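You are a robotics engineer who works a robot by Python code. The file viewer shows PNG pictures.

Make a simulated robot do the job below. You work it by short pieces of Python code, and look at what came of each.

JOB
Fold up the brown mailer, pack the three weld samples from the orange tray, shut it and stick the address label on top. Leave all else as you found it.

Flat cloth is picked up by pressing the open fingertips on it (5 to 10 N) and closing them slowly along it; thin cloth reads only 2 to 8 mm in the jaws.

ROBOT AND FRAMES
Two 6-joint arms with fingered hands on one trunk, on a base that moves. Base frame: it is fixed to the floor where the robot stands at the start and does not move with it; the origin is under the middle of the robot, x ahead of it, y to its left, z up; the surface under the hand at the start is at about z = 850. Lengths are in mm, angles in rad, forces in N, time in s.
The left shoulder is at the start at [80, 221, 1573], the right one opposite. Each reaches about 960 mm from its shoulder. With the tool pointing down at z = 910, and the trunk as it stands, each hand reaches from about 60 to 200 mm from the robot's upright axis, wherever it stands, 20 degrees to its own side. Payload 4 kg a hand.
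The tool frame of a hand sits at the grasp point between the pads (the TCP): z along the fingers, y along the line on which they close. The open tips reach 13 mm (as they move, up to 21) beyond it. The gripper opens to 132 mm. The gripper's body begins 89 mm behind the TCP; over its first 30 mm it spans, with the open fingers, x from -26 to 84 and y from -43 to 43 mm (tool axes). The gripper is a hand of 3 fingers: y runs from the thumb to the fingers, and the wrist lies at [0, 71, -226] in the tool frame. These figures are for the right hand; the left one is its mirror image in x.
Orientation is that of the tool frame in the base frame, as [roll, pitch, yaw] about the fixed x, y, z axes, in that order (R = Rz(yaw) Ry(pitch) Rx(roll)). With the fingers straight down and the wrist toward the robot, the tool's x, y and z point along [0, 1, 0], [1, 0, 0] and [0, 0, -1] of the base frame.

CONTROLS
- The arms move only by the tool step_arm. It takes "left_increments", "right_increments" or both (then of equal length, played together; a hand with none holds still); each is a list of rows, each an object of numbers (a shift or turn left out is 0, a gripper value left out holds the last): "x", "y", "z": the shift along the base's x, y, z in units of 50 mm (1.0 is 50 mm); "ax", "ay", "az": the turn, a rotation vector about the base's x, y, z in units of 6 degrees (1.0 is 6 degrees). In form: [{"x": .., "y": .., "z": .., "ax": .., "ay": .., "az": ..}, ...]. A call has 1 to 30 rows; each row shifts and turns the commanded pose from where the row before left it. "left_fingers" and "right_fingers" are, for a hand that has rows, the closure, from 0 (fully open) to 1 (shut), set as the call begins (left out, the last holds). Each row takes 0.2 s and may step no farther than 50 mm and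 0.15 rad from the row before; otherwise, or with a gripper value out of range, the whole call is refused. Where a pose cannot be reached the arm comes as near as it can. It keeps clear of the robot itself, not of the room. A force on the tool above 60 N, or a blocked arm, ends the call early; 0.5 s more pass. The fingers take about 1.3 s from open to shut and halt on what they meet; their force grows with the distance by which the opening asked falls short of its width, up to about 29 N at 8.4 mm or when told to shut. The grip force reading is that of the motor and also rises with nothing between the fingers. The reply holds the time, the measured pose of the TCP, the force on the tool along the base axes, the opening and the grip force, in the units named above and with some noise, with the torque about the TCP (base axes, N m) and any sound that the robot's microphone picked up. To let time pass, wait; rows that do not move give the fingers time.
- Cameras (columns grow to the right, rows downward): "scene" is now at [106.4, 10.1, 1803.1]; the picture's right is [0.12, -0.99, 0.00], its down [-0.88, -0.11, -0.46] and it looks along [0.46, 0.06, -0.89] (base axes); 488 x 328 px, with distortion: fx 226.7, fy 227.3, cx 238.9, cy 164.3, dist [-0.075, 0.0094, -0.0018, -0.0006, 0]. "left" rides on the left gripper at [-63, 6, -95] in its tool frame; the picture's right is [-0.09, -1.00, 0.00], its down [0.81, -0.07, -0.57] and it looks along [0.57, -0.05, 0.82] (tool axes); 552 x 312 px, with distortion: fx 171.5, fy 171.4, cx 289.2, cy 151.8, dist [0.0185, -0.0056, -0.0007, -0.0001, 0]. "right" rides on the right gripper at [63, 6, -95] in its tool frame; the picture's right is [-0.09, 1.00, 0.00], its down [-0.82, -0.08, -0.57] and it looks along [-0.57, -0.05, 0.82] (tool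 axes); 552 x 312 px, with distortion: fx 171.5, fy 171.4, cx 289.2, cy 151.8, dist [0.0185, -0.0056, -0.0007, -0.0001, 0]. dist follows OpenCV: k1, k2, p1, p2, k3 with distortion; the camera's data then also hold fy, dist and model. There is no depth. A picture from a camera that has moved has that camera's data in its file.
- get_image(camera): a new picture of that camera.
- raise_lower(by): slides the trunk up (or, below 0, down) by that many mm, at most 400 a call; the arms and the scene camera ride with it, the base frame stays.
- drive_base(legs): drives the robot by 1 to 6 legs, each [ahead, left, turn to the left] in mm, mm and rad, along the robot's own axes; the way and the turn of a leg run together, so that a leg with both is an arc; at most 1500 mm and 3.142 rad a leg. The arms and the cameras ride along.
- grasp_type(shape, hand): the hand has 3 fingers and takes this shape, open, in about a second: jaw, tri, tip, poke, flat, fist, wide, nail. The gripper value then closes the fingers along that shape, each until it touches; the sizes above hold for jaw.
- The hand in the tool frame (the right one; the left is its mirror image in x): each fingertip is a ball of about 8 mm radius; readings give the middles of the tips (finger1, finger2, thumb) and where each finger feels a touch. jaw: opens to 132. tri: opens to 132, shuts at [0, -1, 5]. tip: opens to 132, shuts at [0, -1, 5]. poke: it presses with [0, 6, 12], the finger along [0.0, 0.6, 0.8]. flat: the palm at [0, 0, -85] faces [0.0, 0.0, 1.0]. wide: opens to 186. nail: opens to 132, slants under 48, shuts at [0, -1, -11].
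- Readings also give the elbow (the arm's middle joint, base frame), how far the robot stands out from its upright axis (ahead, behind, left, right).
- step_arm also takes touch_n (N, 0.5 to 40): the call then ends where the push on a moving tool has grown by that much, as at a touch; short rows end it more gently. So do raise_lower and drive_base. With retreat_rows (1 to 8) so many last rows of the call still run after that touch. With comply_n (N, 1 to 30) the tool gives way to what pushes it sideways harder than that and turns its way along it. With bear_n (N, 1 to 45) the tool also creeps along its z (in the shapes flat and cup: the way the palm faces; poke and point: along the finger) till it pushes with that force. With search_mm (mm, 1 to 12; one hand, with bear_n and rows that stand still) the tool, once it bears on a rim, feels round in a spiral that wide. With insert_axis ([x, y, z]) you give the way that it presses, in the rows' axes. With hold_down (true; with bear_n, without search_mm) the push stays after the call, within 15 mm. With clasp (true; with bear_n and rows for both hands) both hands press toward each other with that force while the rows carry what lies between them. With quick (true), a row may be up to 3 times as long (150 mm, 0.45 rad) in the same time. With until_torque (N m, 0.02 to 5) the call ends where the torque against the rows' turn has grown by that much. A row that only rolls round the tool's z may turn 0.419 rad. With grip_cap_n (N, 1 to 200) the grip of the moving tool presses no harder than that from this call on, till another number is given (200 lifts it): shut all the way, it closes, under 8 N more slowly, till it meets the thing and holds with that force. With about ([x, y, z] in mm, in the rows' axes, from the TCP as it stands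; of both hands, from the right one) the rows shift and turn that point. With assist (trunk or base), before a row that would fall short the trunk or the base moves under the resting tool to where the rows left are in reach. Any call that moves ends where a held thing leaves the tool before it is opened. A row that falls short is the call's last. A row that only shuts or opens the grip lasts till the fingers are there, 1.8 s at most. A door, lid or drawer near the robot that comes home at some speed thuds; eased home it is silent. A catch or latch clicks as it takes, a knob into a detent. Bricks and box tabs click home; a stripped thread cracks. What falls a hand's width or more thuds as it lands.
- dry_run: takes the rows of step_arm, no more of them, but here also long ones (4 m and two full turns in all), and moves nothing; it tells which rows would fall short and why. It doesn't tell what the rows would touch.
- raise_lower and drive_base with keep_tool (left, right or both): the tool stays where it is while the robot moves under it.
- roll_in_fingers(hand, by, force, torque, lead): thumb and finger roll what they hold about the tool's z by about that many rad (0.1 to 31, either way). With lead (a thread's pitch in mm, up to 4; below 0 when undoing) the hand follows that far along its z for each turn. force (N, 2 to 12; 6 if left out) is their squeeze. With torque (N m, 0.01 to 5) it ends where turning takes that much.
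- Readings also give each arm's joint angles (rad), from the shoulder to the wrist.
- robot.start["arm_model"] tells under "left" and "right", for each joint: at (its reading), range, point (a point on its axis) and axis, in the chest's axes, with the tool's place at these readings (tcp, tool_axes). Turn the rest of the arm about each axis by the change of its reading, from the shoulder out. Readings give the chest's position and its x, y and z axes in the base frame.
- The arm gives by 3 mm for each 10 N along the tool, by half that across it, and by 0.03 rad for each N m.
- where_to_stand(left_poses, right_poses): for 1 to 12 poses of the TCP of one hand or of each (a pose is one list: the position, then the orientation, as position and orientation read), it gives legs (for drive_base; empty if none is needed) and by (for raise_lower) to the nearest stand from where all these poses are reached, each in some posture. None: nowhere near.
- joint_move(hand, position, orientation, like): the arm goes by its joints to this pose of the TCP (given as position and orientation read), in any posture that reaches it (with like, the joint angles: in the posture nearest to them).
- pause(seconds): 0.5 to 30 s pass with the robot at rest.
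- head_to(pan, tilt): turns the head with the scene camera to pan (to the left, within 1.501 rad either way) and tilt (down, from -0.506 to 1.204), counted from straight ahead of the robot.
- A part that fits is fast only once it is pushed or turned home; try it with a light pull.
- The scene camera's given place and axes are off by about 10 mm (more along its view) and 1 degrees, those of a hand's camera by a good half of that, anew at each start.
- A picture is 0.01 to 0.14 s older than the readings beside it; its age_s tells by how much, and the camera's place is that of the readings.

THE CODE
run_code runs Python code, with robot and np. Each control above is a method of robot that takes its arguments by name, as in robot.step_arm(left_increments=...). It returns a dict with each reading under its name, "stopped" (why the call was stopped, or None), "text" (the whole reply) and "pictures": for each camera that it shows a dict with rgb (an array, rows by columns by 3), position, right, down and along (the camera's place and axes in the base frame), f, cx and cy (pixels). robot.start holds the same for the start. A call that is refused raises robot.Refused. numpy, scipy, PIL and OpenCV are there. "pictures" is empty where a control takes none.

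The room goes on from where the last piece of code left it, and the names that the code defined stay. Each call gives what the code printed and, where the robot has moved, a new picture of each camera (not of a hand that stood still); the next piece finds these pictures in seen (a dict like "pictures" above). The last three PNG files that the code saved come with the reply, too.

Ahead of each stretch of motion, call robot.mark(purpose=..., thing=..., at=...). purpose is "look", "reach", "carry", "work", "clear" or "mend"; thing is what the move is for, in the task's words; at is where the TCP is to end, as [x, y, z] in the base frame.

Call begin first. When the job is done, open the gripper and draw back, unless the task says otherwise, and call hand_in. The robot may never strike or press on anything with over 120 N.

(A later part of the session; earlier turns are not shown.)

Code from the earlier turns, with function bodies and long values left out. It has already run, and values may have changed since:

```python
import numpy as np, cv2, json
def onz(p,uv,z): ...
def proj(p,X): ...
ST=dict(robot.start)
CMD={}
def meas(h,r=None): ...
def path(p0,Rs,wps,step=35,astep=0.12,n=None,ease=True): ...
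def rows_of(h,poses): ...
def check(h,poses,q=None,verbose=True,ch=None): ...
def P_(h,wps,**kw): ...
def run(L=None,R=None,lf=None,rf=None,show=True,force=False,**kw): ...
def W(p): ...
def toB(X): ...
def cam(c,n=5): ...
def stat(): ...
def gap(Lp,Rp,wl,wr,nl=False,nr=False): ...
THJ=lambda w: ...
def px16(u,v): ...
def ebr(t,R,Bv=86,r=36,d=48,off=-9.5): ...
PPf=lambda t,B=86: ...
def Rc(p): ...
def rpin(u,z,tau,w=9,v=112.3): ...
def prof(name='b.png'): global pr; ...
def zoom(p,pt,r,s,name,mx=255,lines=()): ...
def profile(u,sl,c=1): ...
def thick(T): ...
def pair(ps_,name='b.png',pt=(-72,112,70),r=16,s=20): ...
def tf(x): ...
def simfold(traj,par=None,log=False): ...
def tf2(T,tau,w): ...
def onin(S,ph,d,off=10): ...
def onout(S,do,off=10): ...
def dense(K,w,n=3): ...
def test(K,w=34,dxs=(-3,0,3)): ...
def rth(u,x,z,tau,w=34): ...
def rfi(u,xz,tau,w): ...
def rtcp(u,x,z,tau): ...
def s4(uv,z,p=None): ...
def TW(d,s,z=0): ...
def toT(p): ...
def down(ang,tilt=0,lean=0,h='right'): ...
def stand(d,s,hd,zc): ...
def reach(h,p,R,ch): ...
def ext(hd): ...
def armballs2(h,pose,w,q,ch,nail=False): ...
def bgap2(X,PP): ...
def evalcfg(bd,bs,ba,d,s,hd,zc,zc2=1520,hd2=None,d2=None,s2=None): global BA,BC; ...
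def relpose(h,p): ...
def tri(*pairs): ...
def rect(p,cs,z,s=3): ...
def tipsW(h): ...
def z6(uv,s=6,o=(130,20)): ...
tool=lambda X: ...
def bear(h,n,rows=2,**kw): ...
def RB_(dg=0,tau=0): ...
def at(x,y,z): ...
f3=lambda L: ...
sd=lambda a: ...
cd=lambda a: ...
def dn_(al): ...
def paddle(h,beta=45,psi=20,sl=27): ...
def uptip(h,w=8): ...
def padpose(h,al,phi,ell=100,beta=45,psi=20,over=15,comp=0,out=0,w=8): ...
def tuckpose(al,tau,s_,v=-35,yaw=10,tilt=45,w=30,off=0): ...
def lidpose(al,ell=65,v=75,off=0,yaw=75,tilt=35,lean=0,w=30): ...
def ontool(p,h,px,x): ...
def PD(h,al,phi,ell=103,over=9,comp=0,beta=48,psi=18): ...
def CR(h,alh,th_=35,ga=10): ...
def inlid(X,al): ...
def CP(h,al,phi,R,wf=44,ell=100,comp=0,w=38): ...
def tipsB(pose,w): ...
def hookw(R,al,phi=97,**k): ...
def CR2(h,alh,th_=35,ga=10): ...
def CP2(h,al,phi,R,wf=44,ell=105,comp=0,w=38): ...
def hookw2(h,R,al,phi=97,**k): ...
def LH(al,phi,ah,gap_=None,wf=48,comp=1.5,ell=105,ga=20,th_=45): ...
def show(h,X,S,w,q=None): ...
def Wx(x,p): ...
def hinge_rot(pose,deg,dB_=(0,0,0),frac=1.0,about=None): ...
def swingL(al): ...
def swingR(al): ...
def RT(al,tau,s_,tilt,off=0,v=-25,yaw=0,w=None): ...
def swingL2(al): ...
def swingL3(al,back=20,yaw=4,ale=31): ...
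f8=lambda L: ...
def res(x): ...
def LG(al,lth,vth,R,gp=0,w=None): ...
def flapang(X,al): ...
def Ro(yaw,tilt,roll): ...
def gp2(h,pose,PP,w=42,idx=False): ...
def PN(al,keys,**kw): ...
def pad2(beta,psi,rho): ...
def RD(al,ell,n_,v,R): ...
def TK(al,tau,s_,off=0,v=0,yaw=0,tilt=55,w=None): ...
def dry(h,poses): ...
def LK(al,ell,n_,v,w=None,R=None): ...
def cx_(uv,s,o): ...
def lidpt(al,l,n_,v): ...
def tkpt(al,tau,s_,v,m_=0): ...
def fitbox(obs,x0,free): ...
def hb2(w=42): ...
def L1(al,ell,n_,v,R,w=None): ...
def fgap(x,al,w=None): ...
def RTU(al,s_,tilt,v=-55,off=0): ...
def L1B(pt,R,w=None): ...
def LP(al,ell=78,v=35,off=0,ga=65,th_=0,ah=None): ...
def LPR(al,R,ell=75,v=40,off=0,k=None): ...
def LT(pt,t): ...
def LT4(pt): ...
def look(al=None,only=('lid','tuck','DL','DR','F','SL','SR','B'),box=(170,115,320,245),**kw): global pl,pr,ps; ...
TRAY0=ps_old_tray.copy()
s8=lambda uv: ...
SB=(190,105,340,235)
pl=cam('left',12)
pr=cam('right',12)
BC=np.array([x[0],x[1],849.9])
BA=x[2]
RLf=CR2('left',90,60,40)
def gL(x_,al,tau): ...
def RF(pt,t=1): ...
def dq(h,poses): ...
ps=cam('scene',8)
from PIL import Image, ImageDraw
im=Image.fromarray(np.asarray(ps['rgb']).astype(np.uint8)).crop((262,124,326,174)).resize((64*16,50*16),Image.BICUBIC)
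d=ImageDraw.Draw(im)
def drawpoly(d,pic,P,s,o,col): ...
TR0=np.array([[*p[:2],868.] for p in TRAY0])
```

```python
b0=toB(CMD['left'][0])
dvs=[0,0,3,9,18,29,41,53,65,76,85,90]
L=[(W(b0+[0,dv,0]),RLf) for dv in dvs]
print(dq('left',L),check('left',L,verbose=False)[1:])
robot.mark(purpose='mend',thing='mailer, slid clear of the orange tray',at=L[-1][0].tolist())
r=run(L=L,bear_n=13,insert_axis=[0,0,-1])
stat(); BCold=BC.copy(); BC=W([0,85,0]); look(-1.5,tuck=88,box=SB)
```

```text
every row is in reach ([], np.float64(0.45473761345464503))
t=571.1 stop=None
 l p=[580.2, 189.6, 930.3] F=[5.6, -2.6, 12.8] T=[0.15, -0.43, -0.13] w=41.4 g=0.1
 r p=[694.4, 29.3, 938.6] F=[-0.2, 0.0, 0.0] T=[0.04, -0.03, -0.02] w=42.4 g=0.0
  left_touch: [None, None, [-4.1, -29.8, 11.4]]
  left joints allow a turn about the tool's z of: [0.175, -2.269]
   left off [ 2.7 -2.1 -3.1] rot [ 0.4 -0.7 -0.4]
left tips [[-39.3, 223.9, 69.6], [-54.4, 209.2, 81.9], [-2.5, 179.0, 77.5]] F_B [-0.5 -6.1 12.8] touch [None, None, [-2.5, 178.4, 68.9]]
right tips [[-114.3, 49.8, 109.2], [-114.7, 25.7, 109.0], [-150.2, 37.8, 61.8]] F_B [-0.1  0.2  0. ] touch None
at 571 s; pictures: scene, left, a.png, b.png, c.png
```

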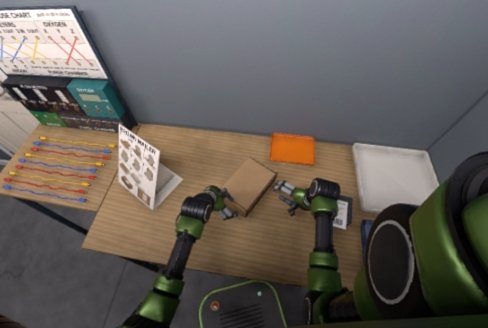

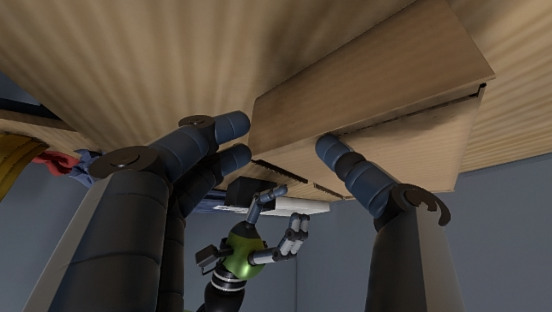

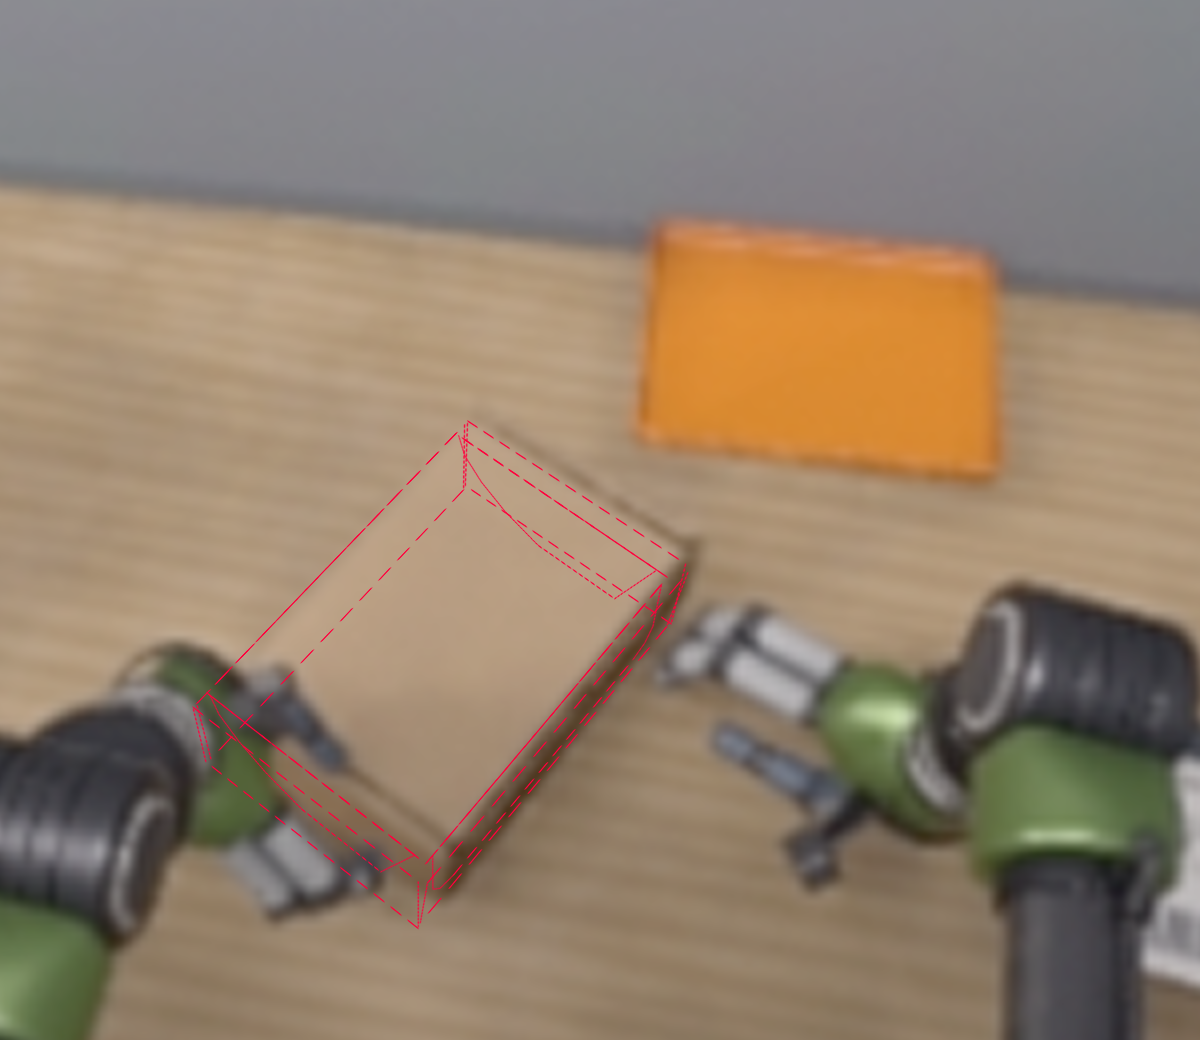

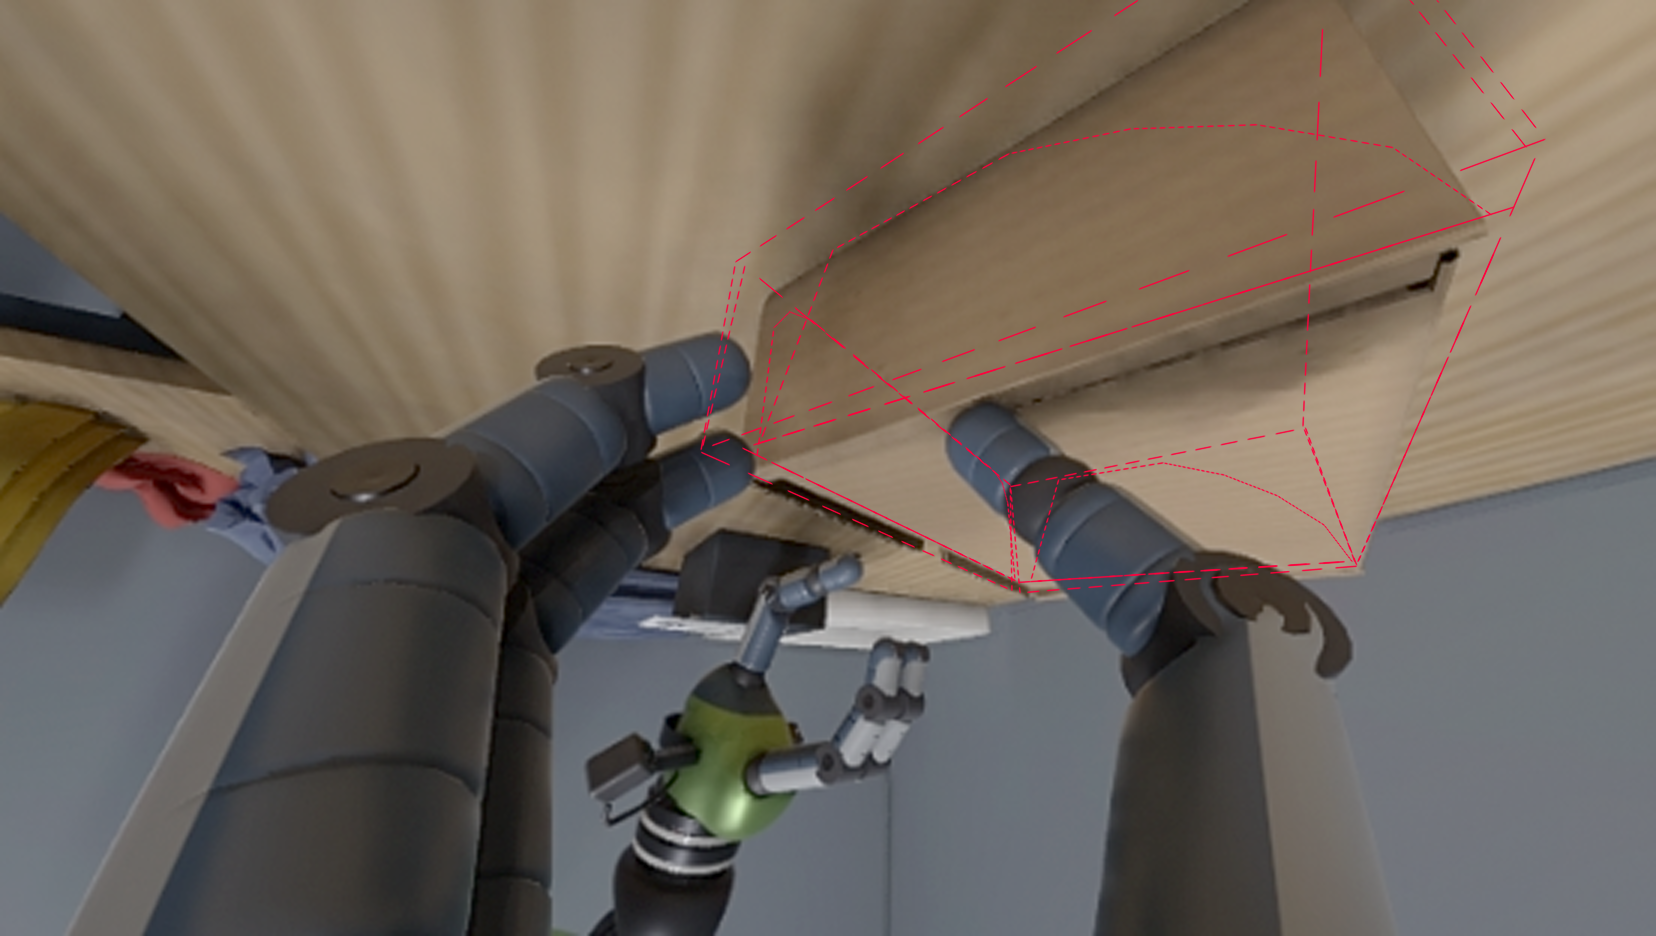

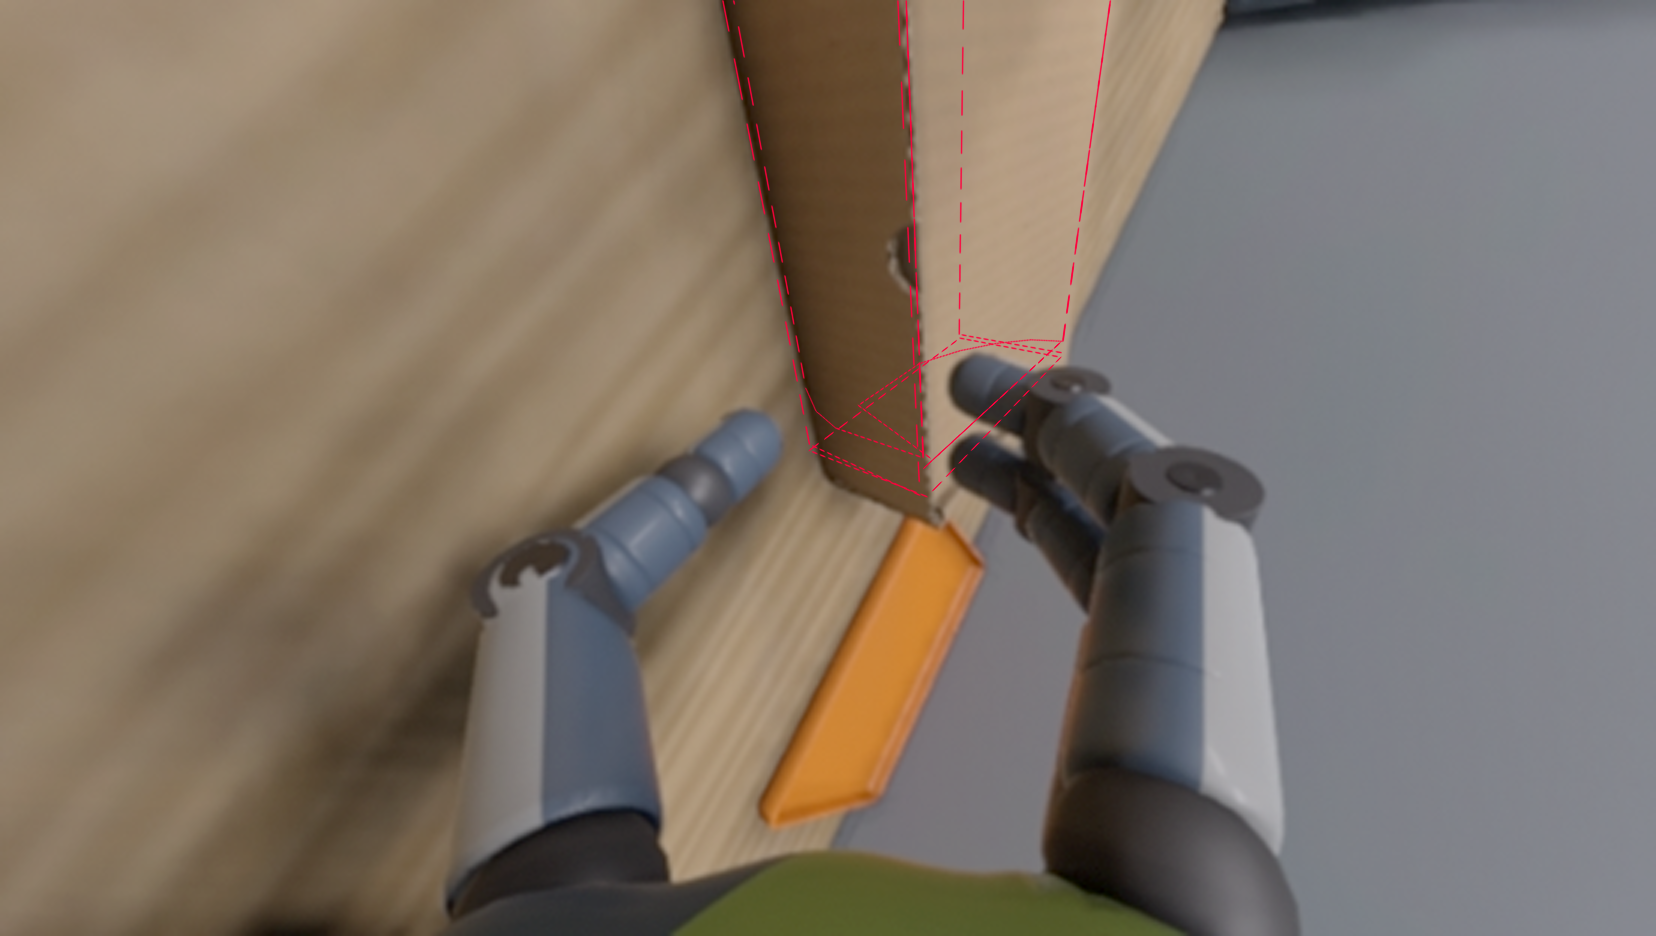

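```python
obs=[(pr,f3((828,478)),np.array([-76.5,-117,0]),1),(pr,f3((940,523)),np.array([-79,-117,69.5]),1),(pr,f3((897,258)),np.array([-80,0,60]),0.5),
     (pl,f3((1487,233)),np.array([75,117.5,69]),1),(pl,f3((768,297)),np.array([-75,117.5,0]),1),(pl,f3((1362,574)),np.array([75,-117,71]),0.7)]
x=fitbox(obs,[BC[0],BC[1],BA,0,90],[0,1,2])
BC=np.array([x[0],x[1],849.9]); BA=x[2]; print(BC,BA,[toB(p).round(0) for p in TR0])
# tray from right camera
for nm,uv in dict(nr_top=(780,825),nr_bot=(760,803),fr_top=(880,793),fl_top=(984,566)).items():
    for z in (850,868): print(nm,z,onz(pr,f3(uv),z).round(0))
im=Image.fromarray(np.asarray(pr['rgb']).astype(np.uint8)).crop((240,160,340,290)).resize((800,1040),Image.BICUBIC); d=ImageDraw.Draw(im)
drawpoly(d,pr,TR0+[39,-33,0],8,(240,160),(0,255,0)); drawpoly(d,pr,TR0+[39,-33,-18],8,(240,160),(0,255,255)); im.save('a.png')
```

```text
fit [713.8 169.3  72.3   0.   90. ] res [-2.5, 0.5, -2.7, 2.9, -1.1, 1.4, -0.4, -1.9, 1.8, -0.5, 2.7, 0.6]
[713.8 169.3 849.9] 72.29740974923821 [array([  99., -284.,   18.]), array([ -88., -393.,   18.]), array([-169., -239.,   18.]), array([  17., -135.,   18.])]
nr_top 850 [[ 990. -105.  850.]]
nr_top 868 [[946. -96. 868.]]
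nr_bot 850 [[945. -94. 850.]]
nr_bot 868 [[906. -86. 868.]]
fr_top 850 [[1162.  -67.  850.]]
fr_top 868 [[1099.  -62.  868.]]
fl_top 850 [[1114.  167.  850.]]
fl_top 868 [[1056.  146.  868.]]
at 571 s; pictures: a.png
```

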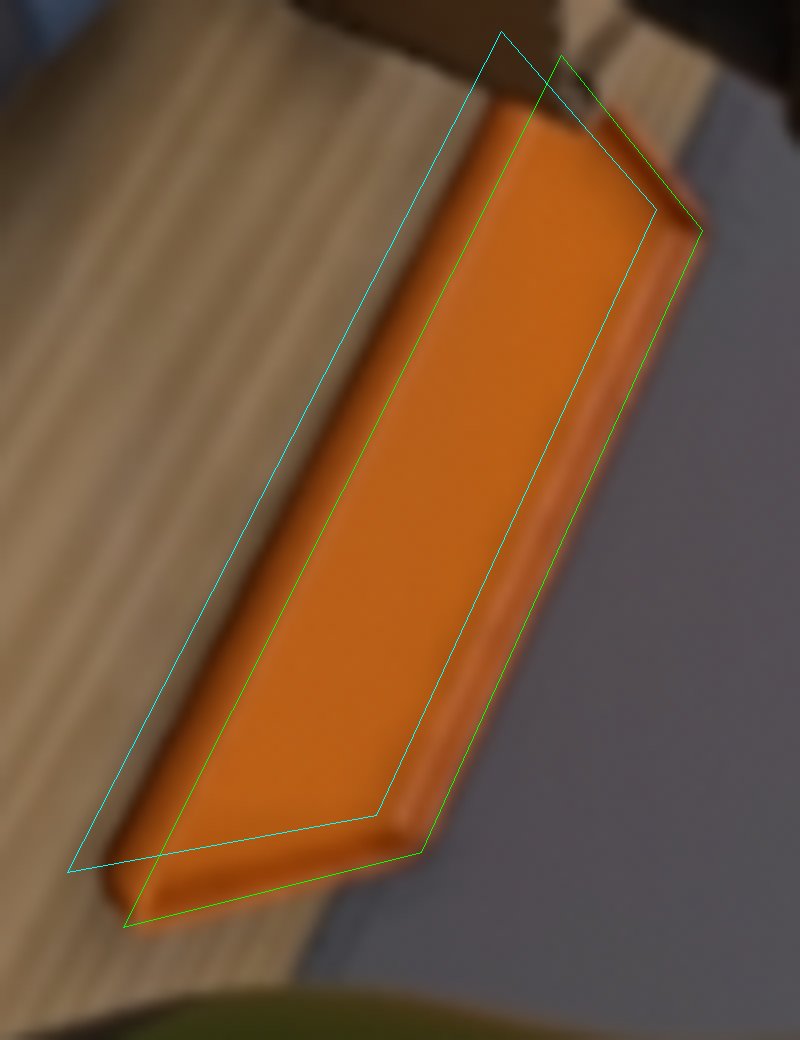

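```python
TRn=TR0+[39,-33,0]; cn=TRn[3]; cen=TRn.mean(0); e_=(cen-cn)/np.linalg.norm(cen-cn); print(cn,cen,e_)
for w in (69,100,132):
 for yaw in (15,30,45):
  for tilt in (15,22,30):
    R_=down(yaw,tilt); tip=np.r_[(cn+e_*32)[:2],863.]
    p=(tip-R_@THJ(w),R_)
    pp=P_('right',[(p[0]+[-20,0,60],p[1]),p],n=8)
    c_=check('right',pp,verbose=False); print(w,yaw,tilt,p[0].round(0),c_[1],round(c_[2],2),np.round(c_[0][-1],2))
```

```text
[886.9 111.5 868. ] [992.5  22.8 868. ] [ 0.8 -0.6  0. ]
69 15 15 [951. 101. 878.] [(6, np.float64(23.0)), (7, np.float64(59.2))] 0.0 [ 0.2  1.   0.   0.1 -1.4  0.1]
69 15 22 [949. 101. 883.] [(7, np.float64(28.6))] 0.21 [ 0.2  0.7  0.5  0.  -1.6  0.1]
69 15 30 [946. 100. 888.] [] 0.29 [ 0.2  0.8  0.3  0.  -1.3  0.1]
69 30 15 [947. 111. 878.] [(6, np.float64(28.3)), (7, np.float64(59.4))] 0.0 [ 0.2  1.   0.  -0.  -1.4 -0.1]
69 30 22 [945. 110. 883.] [(7, np.float64(30.5))] 0.22 [ 0.2  0.8  0.4 -0.  -1.5 -0.1]
69 30 30 [942. 109. 888.] [] 0.29 [ 0.2  0.8  0.3 -0.  -1.3 -0.1]
69 45 15 [940. 120. 878.] [(6, np.float64(25.0)), (7, np.float64(51.9))] 0.19 [ 0.1  0.7  0.6 -0.1 -1.7 -0.3]
69 45 22 [939. 118. 883.] [(7, np.float64(29.5))] 0.23 [ 0.2  0.8  0.4 -0.1 -1.5 -0.3]
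69 45 30 [937. 116. 888.] [] 0.25 [ 0.2  0.8  0.3 -0.1 -1.3 -0.4]
100 15 15 [965. 105. 882.] [(6, np.float64(33.6)), (7, np.float64(69.4))] 0.0 [ 0.2  1.   0.   0.1 -1.5  0.1]
100 15 22 [963. 105. 889.] [(7, np.float64(45.5))] 0.12 [ 0.2  0.9  0.2  0.  -1.4  0.1]
100 15 30 [959. 104. 896.] [(7, np.float64(74.6))] 0.15 [ 0.2  0.9  0.2  0.  -1.2  0.1]
100 30 15 [960. 119. 882.] [(6, np.float64(35.4)), (7, np.float64(65.8))] 0.18 [ 0.2  0.8  0.5 -0.  -1.7 -0.1]
100 30 22 [957. 117. 889.] [(6, np.float64(43.7)), (7, np.float64(39.1))] 0.22 [ 0.2  0.8  0.4 -0.  -1.5 -0.1]
100 30 30 [954. 115. 896.] [(7, np.float64(11.2))] 0.22 [ 0.2  0.9  0.2 -0.  -1.3 -0.1]
100 45 15 [951. 130. 882.] [(6, np.float64(36.3)), (7, np.float64(64.8))] 0.2 [ 0.1  0.8  0.4 -0.1 -1.6 -0.3]
100 45 22 [949. 128. 889.] [(6, np.float64(40.3)), (7, np.float64(37.4))] 0.23 [ 0.2  0.8  0.4 -0.1 -1.5 -0.3]
100 45 30 [946. 126. 896.] [(7, np.float64(7.3))] 0.13 [ 0.2  0.9  0.2 -0.1 -1.2 -0.3]
132 15 15 [980. 109. 887.] [(6, np.float64(40.8)), (7, np.float64(75.7))] 0.18 [ 0.2  0.8  0.5  0.1 -1.7  0.1]
132 15 22 [977. 108. 895.] [(6, np.float64(21.1)), (7, np.float64(48.0))] 0.2 [ 0.2  0.8  0.4  0.  -1.6  0.1]
132 15 30 [972. 107. 904.] [(7, np.float64(16.6))] 0.0 [ 0.2  1.   0.   0.  -1.2  0.1]
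132 30 15 [973. 127. 887.] [(5, np.float64(3.2)), (6, np.float64(48.4)), (7, np.float64(78.6))] 0.2 [ 0.2  0.8  0.4 -0.  -1.7 -0.1]
132 30 22 [970. 125. 895.] [(6, np.float64(19.8)), (7, np.float64(49.8))] 0.0 [ 0.2  1.   0.  -0.  -1.4 -0.1]
132 30 30 [966. 122. 904.] [(7, np.float64(16.7))] 0.0 [ 0.2  1.   0.  -0.  -1.2 -0.1]
132 45 15 [962. 141. 887.] [(6, np.float64(51.0)), (7, np.float64(79.9))] 0.1 [ 0.1  1.   0.1 -0.1 -1.5 -0.3]
132 45 22 [959. 139. 895.] [(6, np.float64(17.8)), (7, np.float64(47.4))] 0.0 [ 0.1  1.   0.  -0.1 -1.3 -0.3]
132 45 30 [956. 135. 904.] [(7, np.float64(18.4))] 0.09 [ 0.2  0.9  0.1 -0.1 -1.2 -0.3]
at 571 s; pictures: none, as the robot has not moved
```

```python
mid=(TRn[2]+TRn[3])/2; nT=np.array([cd(11.5),sd(11.5),0]); print(mid)
for up in (60,80):
    U=np.array([0,0,up]); print('trunk',-up)
    for tilt in (8,14):
        p=(mid+nT*3+[0,0,1]+U,down(11.5,tilt)); pp=P_('right',[(p[0]+[-10,0,50],p[1]),p,(p[0]+[-39,33,0],None)],n=8)
        c_=check('right',pp,verbose=False); print(' tray',tilt,c_[1],round(c_[2],2),dq('right',pp))
    for tilt in (75,90):
        p=(np.array([640,-210,927.])+U,down(0,tilt)); pp=P_('right',[(p[0]+[-50,0,0],p[1]),p],n=8)
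        c_=check('right',pp,verbose=False); print(' pick',tilt,c_[1],round(c_[2],2),dq('right',pp))
        p=(W([-47,-19,107])+U,down(BA,tilt)); pp=P_('right',[p,(W([-100,-19,107])+U,None)],n=8)
        c_=check('right',pp,verbose=False); print(' place',tilt,c_[1],round(c_[2],2),dq('right',pp))
```

```text
[908.1   6.9 868. ]
trunk -60
 tray 8 [(3, np.float64(6.1)), (4, np.float64(27.9)), (5, np.float64(30.3))] 0.0 right hand would fall short: row 4, 5, 6, 7, 8 (row 4: joint 5 at its end (1 is at the shoulder); short by 5.0 mm and 0.035 rad; another posture of the arm reaches the last pose; with assist the robot
 tray 14 [(4, np.float64(10.9)), (5, np.float64(18.4))] 0.0 right hand would fall short: row 5, 6 (row 5: joint 5 at its end (1 is at the shoulder); short by 16.0 mm and 0.087 rad; another posture of the arm reaches the last pose; with assist the robot looks f
 pick 75 [] 0.25 right hand would fall short: row 2, 3, 4, 5, 6, 7, 8 (row 2: the arm would meet the robot's body; short by 22.0 mm and 0.105 rad; another posture of the arm reaches the last pose; with assist the robo
 place 75 [] 0.54 every row is in reach
 pick 90 [(6, np.float64(39.9))] 0.0 right hand would fall short: row 2, 3, 4, 5, 6, 7, 8 (row 2: the arm would meet the robot's body; short by 26.0 mm and 0.122 rad; another posture of the arm reaches the last pose; with assist the robo
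 place 90 [] 0.57 every row is in reach
trunk -80
 tray 8 [(3, np.float64(17.5)), (4, np.float64(43.2)), (5, np.float64(50.5)), (7, np.float64(8.2))] 0.0 right hand would fall short: row 4, 5, 6, 7, 8 (row 4: joint 5 at its end (1 is at the shoulder); short by 17.0 mm and 0.105 rad; the last pose is in reach with the trunk moved by 50.0 mm; with assist
 tray 14 [(4, np.float64(25.6)), (5, np.float64(37.2))] 0.0 right hand would fall short: row 5, 6, 7, 8 (row 5: joint 5 at its end (1 is at the shoulder); short by 32.0 mm and 0.192 rad; another posture of the arm reaches the last pose; with assist the robot l
 pick 75 [] 0.25 right hand would fall short: row 2, 3, 4, 5, 6, 7, 8 (row 2: the arm would meet the robot's body; short by 22.0 mm and 0.105 rad; another posture of the arm reaches the last pose; with assist the robo
 place 75 [] 0.53 every row is in reach
 pick 90 [(6, np.float64(39.6))] 0.0 right hand would fall short: row 2, 3, 4, 5, 6, 7, 8 (row 2: the arm would meet the robot's body; short by 26.0 mm and 0.122 rad; another posture of the arm reaches the last pose; with assist the robo
 place 90 [] 0.57 every row is in reach
at 571 s; pictures: scene
```

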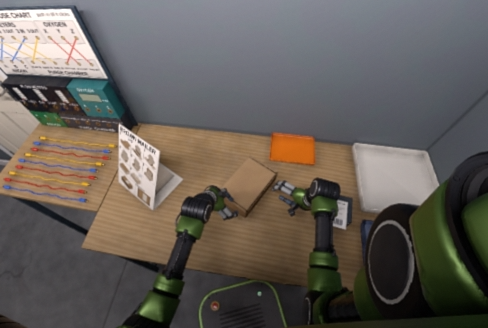

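```python
RT_=down(11.5,23); ptr=mid+[0,0,1.5]
hov=(ptr+RT_@np.array([0,0,-42.]),RT_)
R=P_('right',[(W([-150,-90,125]),down(45,40)),hov],n=11)
bl=toB(CMD['left'][0]); print(bl)
L=[(W(bl+[0,dv,dz]),RLf) for dv,dz in [(-1,2),(-2,5),(-2,9),(-1,15),(2,23),(6,33),(11,44),(16,54),(20,62),(23,67),(25,70)]]
full=R+path(*hov,[(ptr,RT_),(ptr+[-39,33,0],None)],n=5)
print(check('right',full,verbose=False)[1:],dq('right',full),dq('left',L))
print([min(gp2('right',p,PN(0,('lid','F','SR','B'))).values()) for p in full], gap(L,R,42,42))
```

```text
[-21.3 133.5  80.4]
([], np.float64(0.16101965440656563)) every row is in reach every row is in reach
[52.1, 57.8, 63.7, 69.7, 71.3, 57.7, 51.5, 56.7, 62.6, 64.1, 63.1, 61.4, 53.1, 41.9, 31.2, 20.5] [167, 175, 179, 183, 188, 192, 202, 212, 228, 241, 241]
at 571 s; pictures: scene
```

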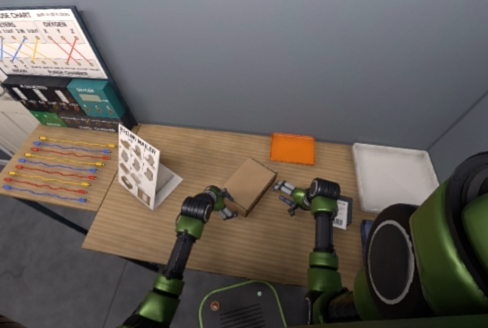

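```python
robot.mark(purpose='mend',thing='orange tray, to put it back',at=R[-1][0].tolist())
WR=18
r=run(L=L,R=R,rf=1-WR/132)
stat(); look(0,tuck=88,box=SB)
im=Image.fromarray(np.asarray(pr['rgb']).astype(np.uint8)).resize((552*3,312*3),Image.BICUBIC); d=ImageDraw.Draw(im)
def dense(P,n=12): 
    P=list(P)+[P[0]]; return np.array([a+(b-a)*t for a,b in zip(P[:-1],P[1:]) for t in np.linspace(0,1,n,endpoint=False)])
drawpoly(d,pr,dense(TRn),3,(0,0),(0,255,0)); im.save('c.png')
```

```text
t=574.0 stop=None
 l p=[549.9, 198.9, 993.4] F=[-1.0, 0.4, -0.2] T=[0.01, 0.02, 0.0] w=42.1 g=0.0
 r p=[893.5, 0.1, 908.3] F=[0.5, 0.4, 0.1] T=[-0.02, 0.01, -0.01] w=18.7 g=0.0
  left joints allow a turn about the tool's z of: [0.175, -1.571]
  right joints allow a turn about the tool's z of: [2.793, -2.967]
   left off [-6.5  1.7 -6.9] rot [-0.3  1.4  0.3]
   right off [ 1.4 -3.5  0.1] rot [-0.3  0.2 -0.3]
left tips [[-36.7, 190.3, 133.8], [-51.8, 175.6, 146.0], [-0.8, 144.2, 139.5]] F_B [ 0.1  1.1 -0.2] touch None
right tips [[-87.8, -232.6, 60.9], [-108.2, -242.6, 60.7], [-114.1, -209.8, 48.0]] F_B [ 0.5 -0.4  0.1] touch None
at 574 s; pictures: scene, right, left, a.png, b.png, c.png
```

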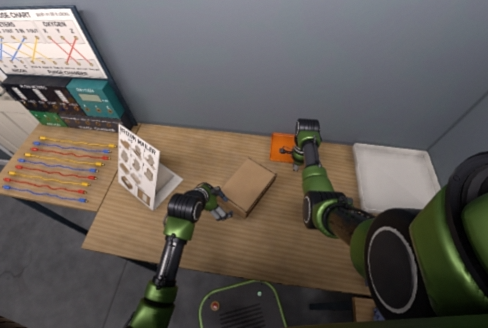

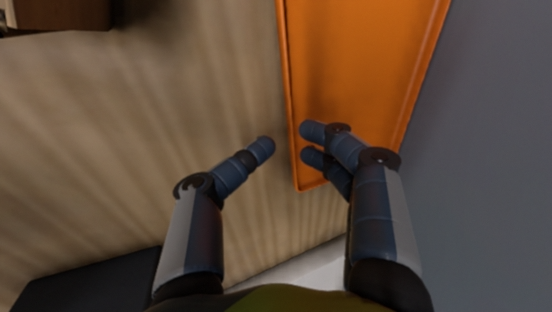

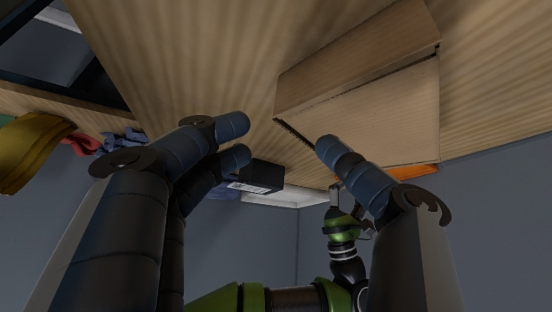

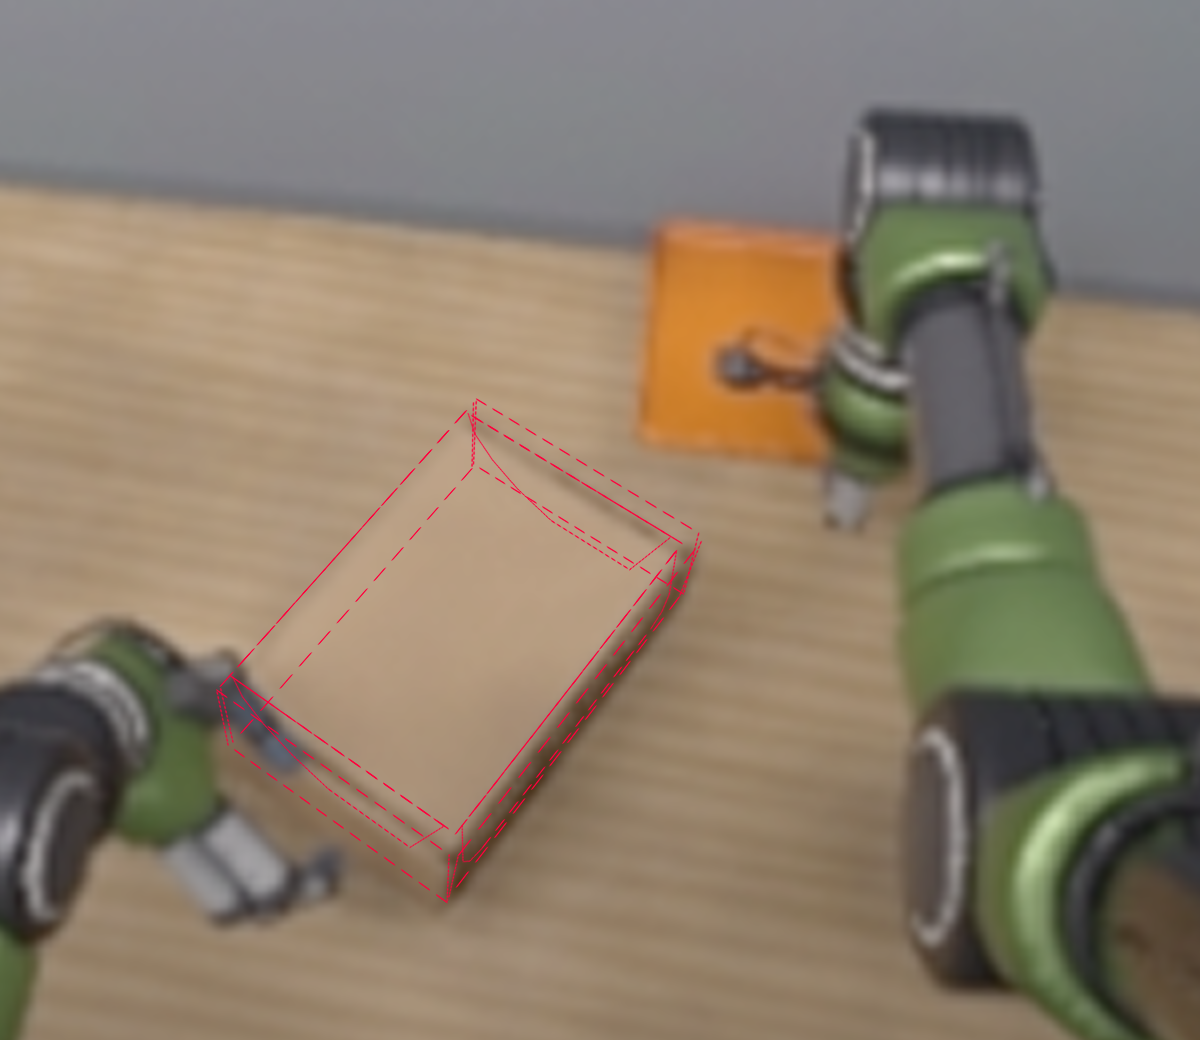

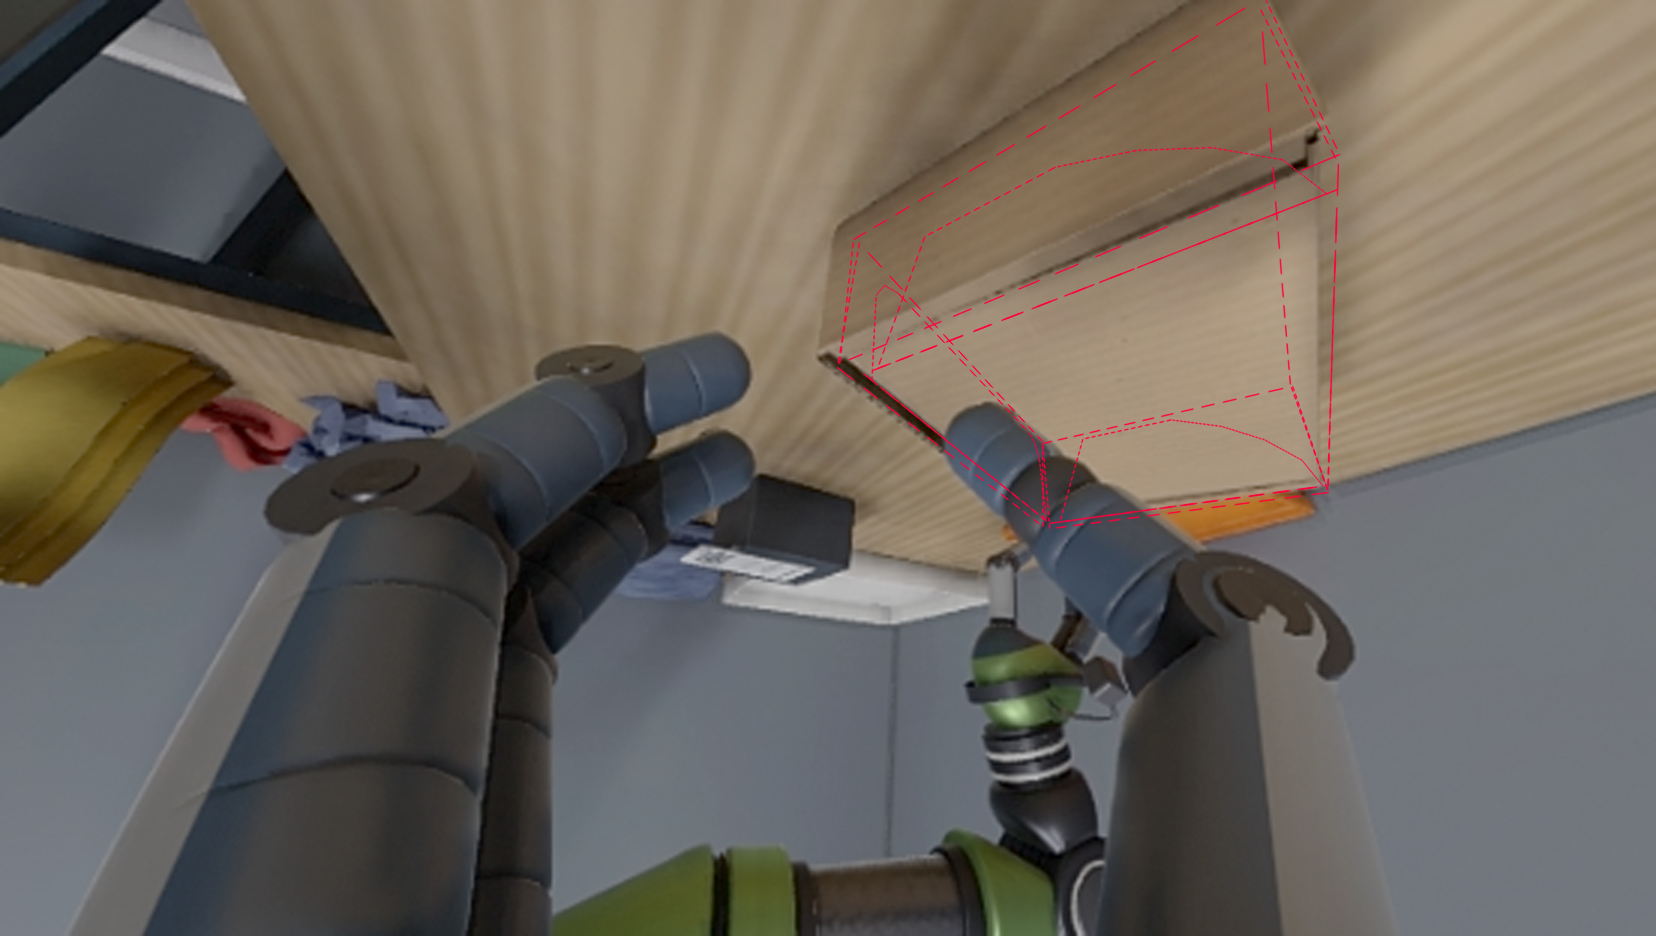

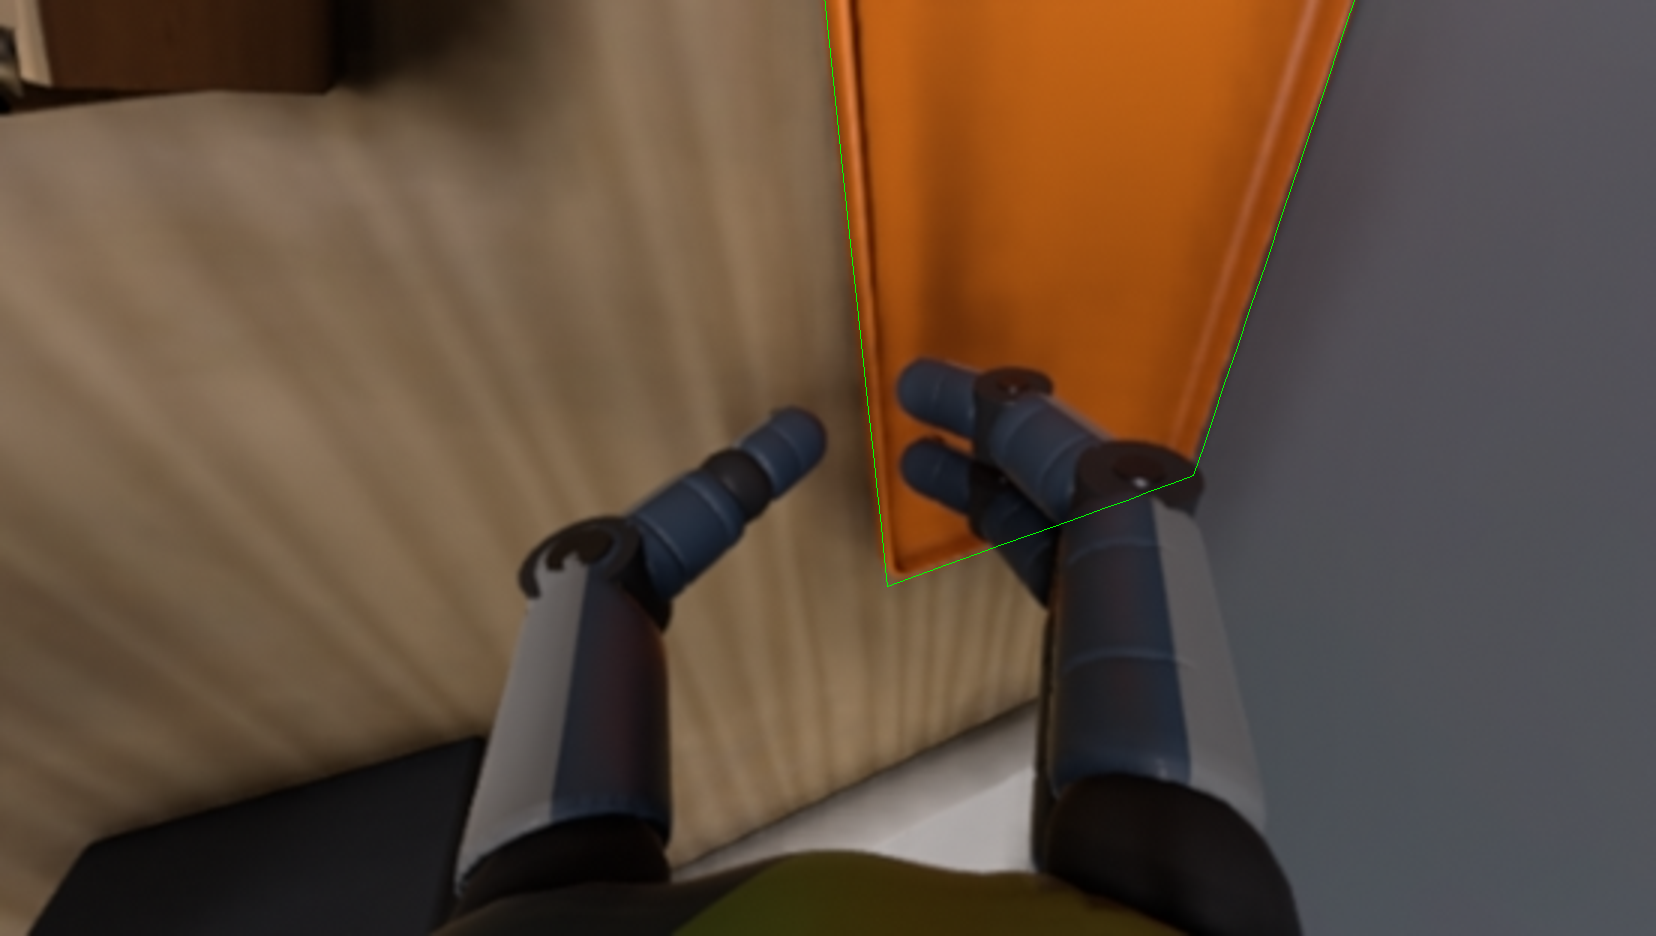

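```python
err=meas('right')[0]-CMD['right'][0]
pg=ptr+nT*2+[0,0,0.8]-np.array([err[0],err[1],0])*0.5
R=[(pg+RT_@np.array([0,0,-z_]),RT_) for z_ in (30,19,10,4,0)]
robot.mark(purpose='mend',thing='orange tray, to put it back',at=pg.tolist())
r=run(R=R)
print(ST['right_fingertips'])
pr=cam('right',3); Image.fromarray(np.asarray(pr['rgb']).astype(np.uint8)).crop((200,60,380,220)).resize((1080,960),Image.BICUBIC).save('a.png')
```

```text
t=575.4 stop=None
 l p=[549.5, 198.5, 993.8] F=[0.3, 0.0, -0.1] T=[-0.02, 0.01, -0.01] w=42.1 g=0.1
 r p=[909.1, 6.5, 870.1] F=[-0.8, 0.3, 3.0] T=[-0.04, 0.08, 0.02] w=18.9 g=0.0
  right_touch: [None, None, [0.8, -17.4, 14.0]]
  right joints allow a turn about the tool's z of: [2.793, -2.967]
   right off [-0.3 -2.6 -0.2] rot [-0.3  0.2 -0.1]
[[11.6, 17.4, 4.5], [-11.1, 16.3, 4.4], [-0.1, -16.6, 4.2]]
at 575 s; pictures: scene, right, a.png
```

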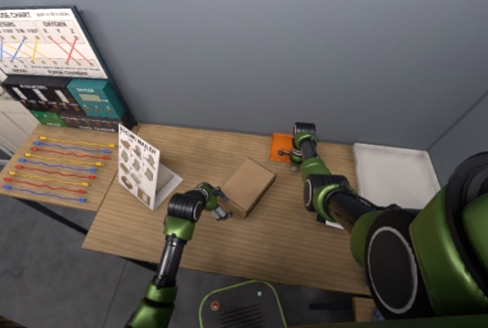

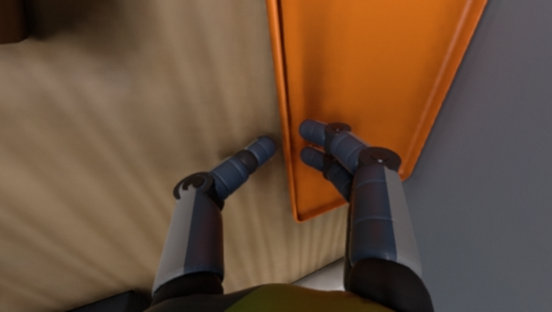

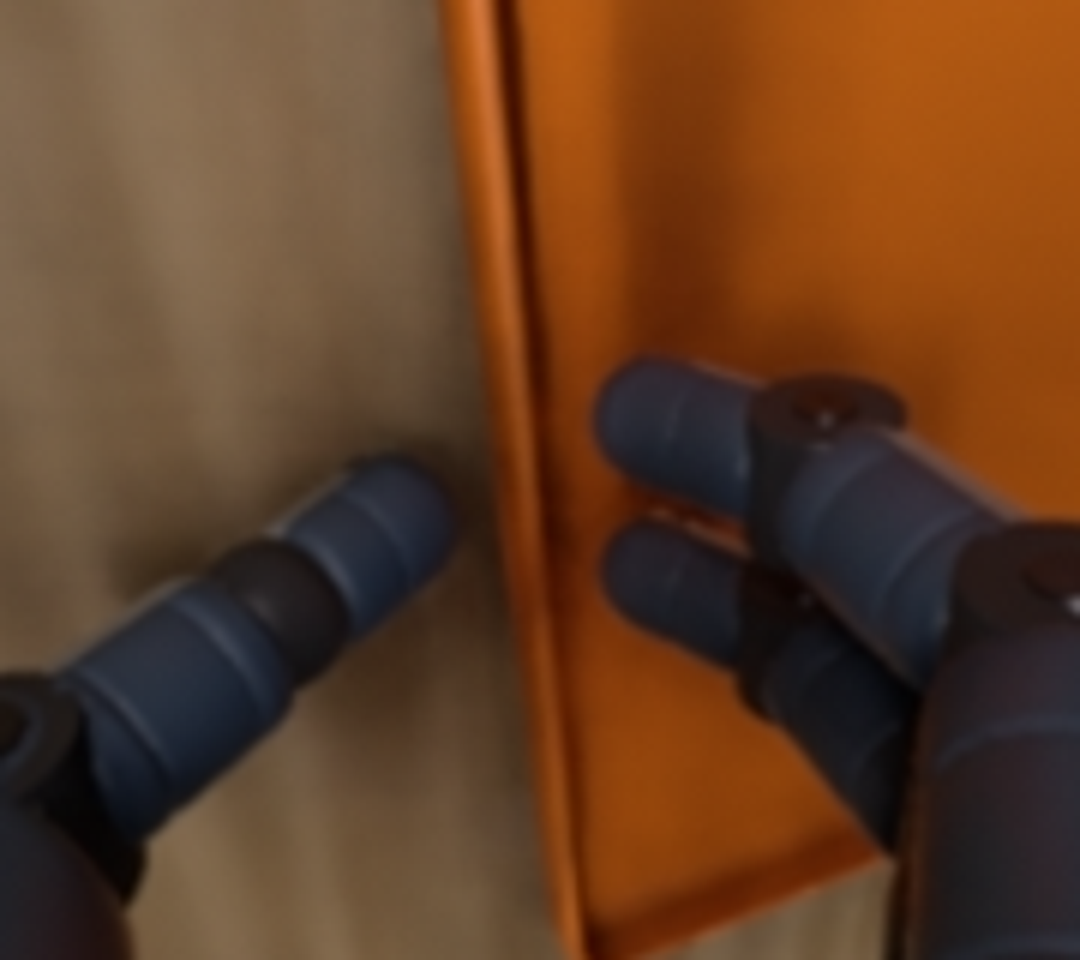

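```python
p,R_=CMD['right']
r=run(R=[(p+[0,0,-0.3],R_),(p+[0,0,-0.8],R_),(p+[0,0,-1],R_)],rf=1.0,grip_cap_n=8)
print(ST['right_fingertips'])
pr=cam('right',3); Image.fromarray(np.asarray(pr['rgb']).astype(np.uint8)).crop((200,60,380,220)).resize((1080,960),Image.BICUBIC).save('a.png')
```

```text
t=577.2 stop=None
 l p=[550.1, 198.4, 993.7] F=[0.7, 0.2, 0.1] T=[-0.03, 0.01, 0.01] w=42.1 g=0.0
 r p=[910.1, 6.6, 867.5] F=[-0.2, -0.8, 1.0] T=[-0.04, 0.01, 0.0] w=0.0 g=8.2
  right_touch: [[12.3, 3.4, 2.6], [-11.3, 2.8, 2.2], [0.6, -1.8, 5.8]]
  right joints allow a turn about the tool's z of: [2.793, -2.967]
   right off [ 0.7 -2.5 -1.8] rot [-0.3  0.2 -0.1]
[[12.0, 9.0, 5.2], [-12.0, 8.5, 5.8], [0.6, -7.8, 4.1]]
at 577 s; pictures: scene, right, a.png
```

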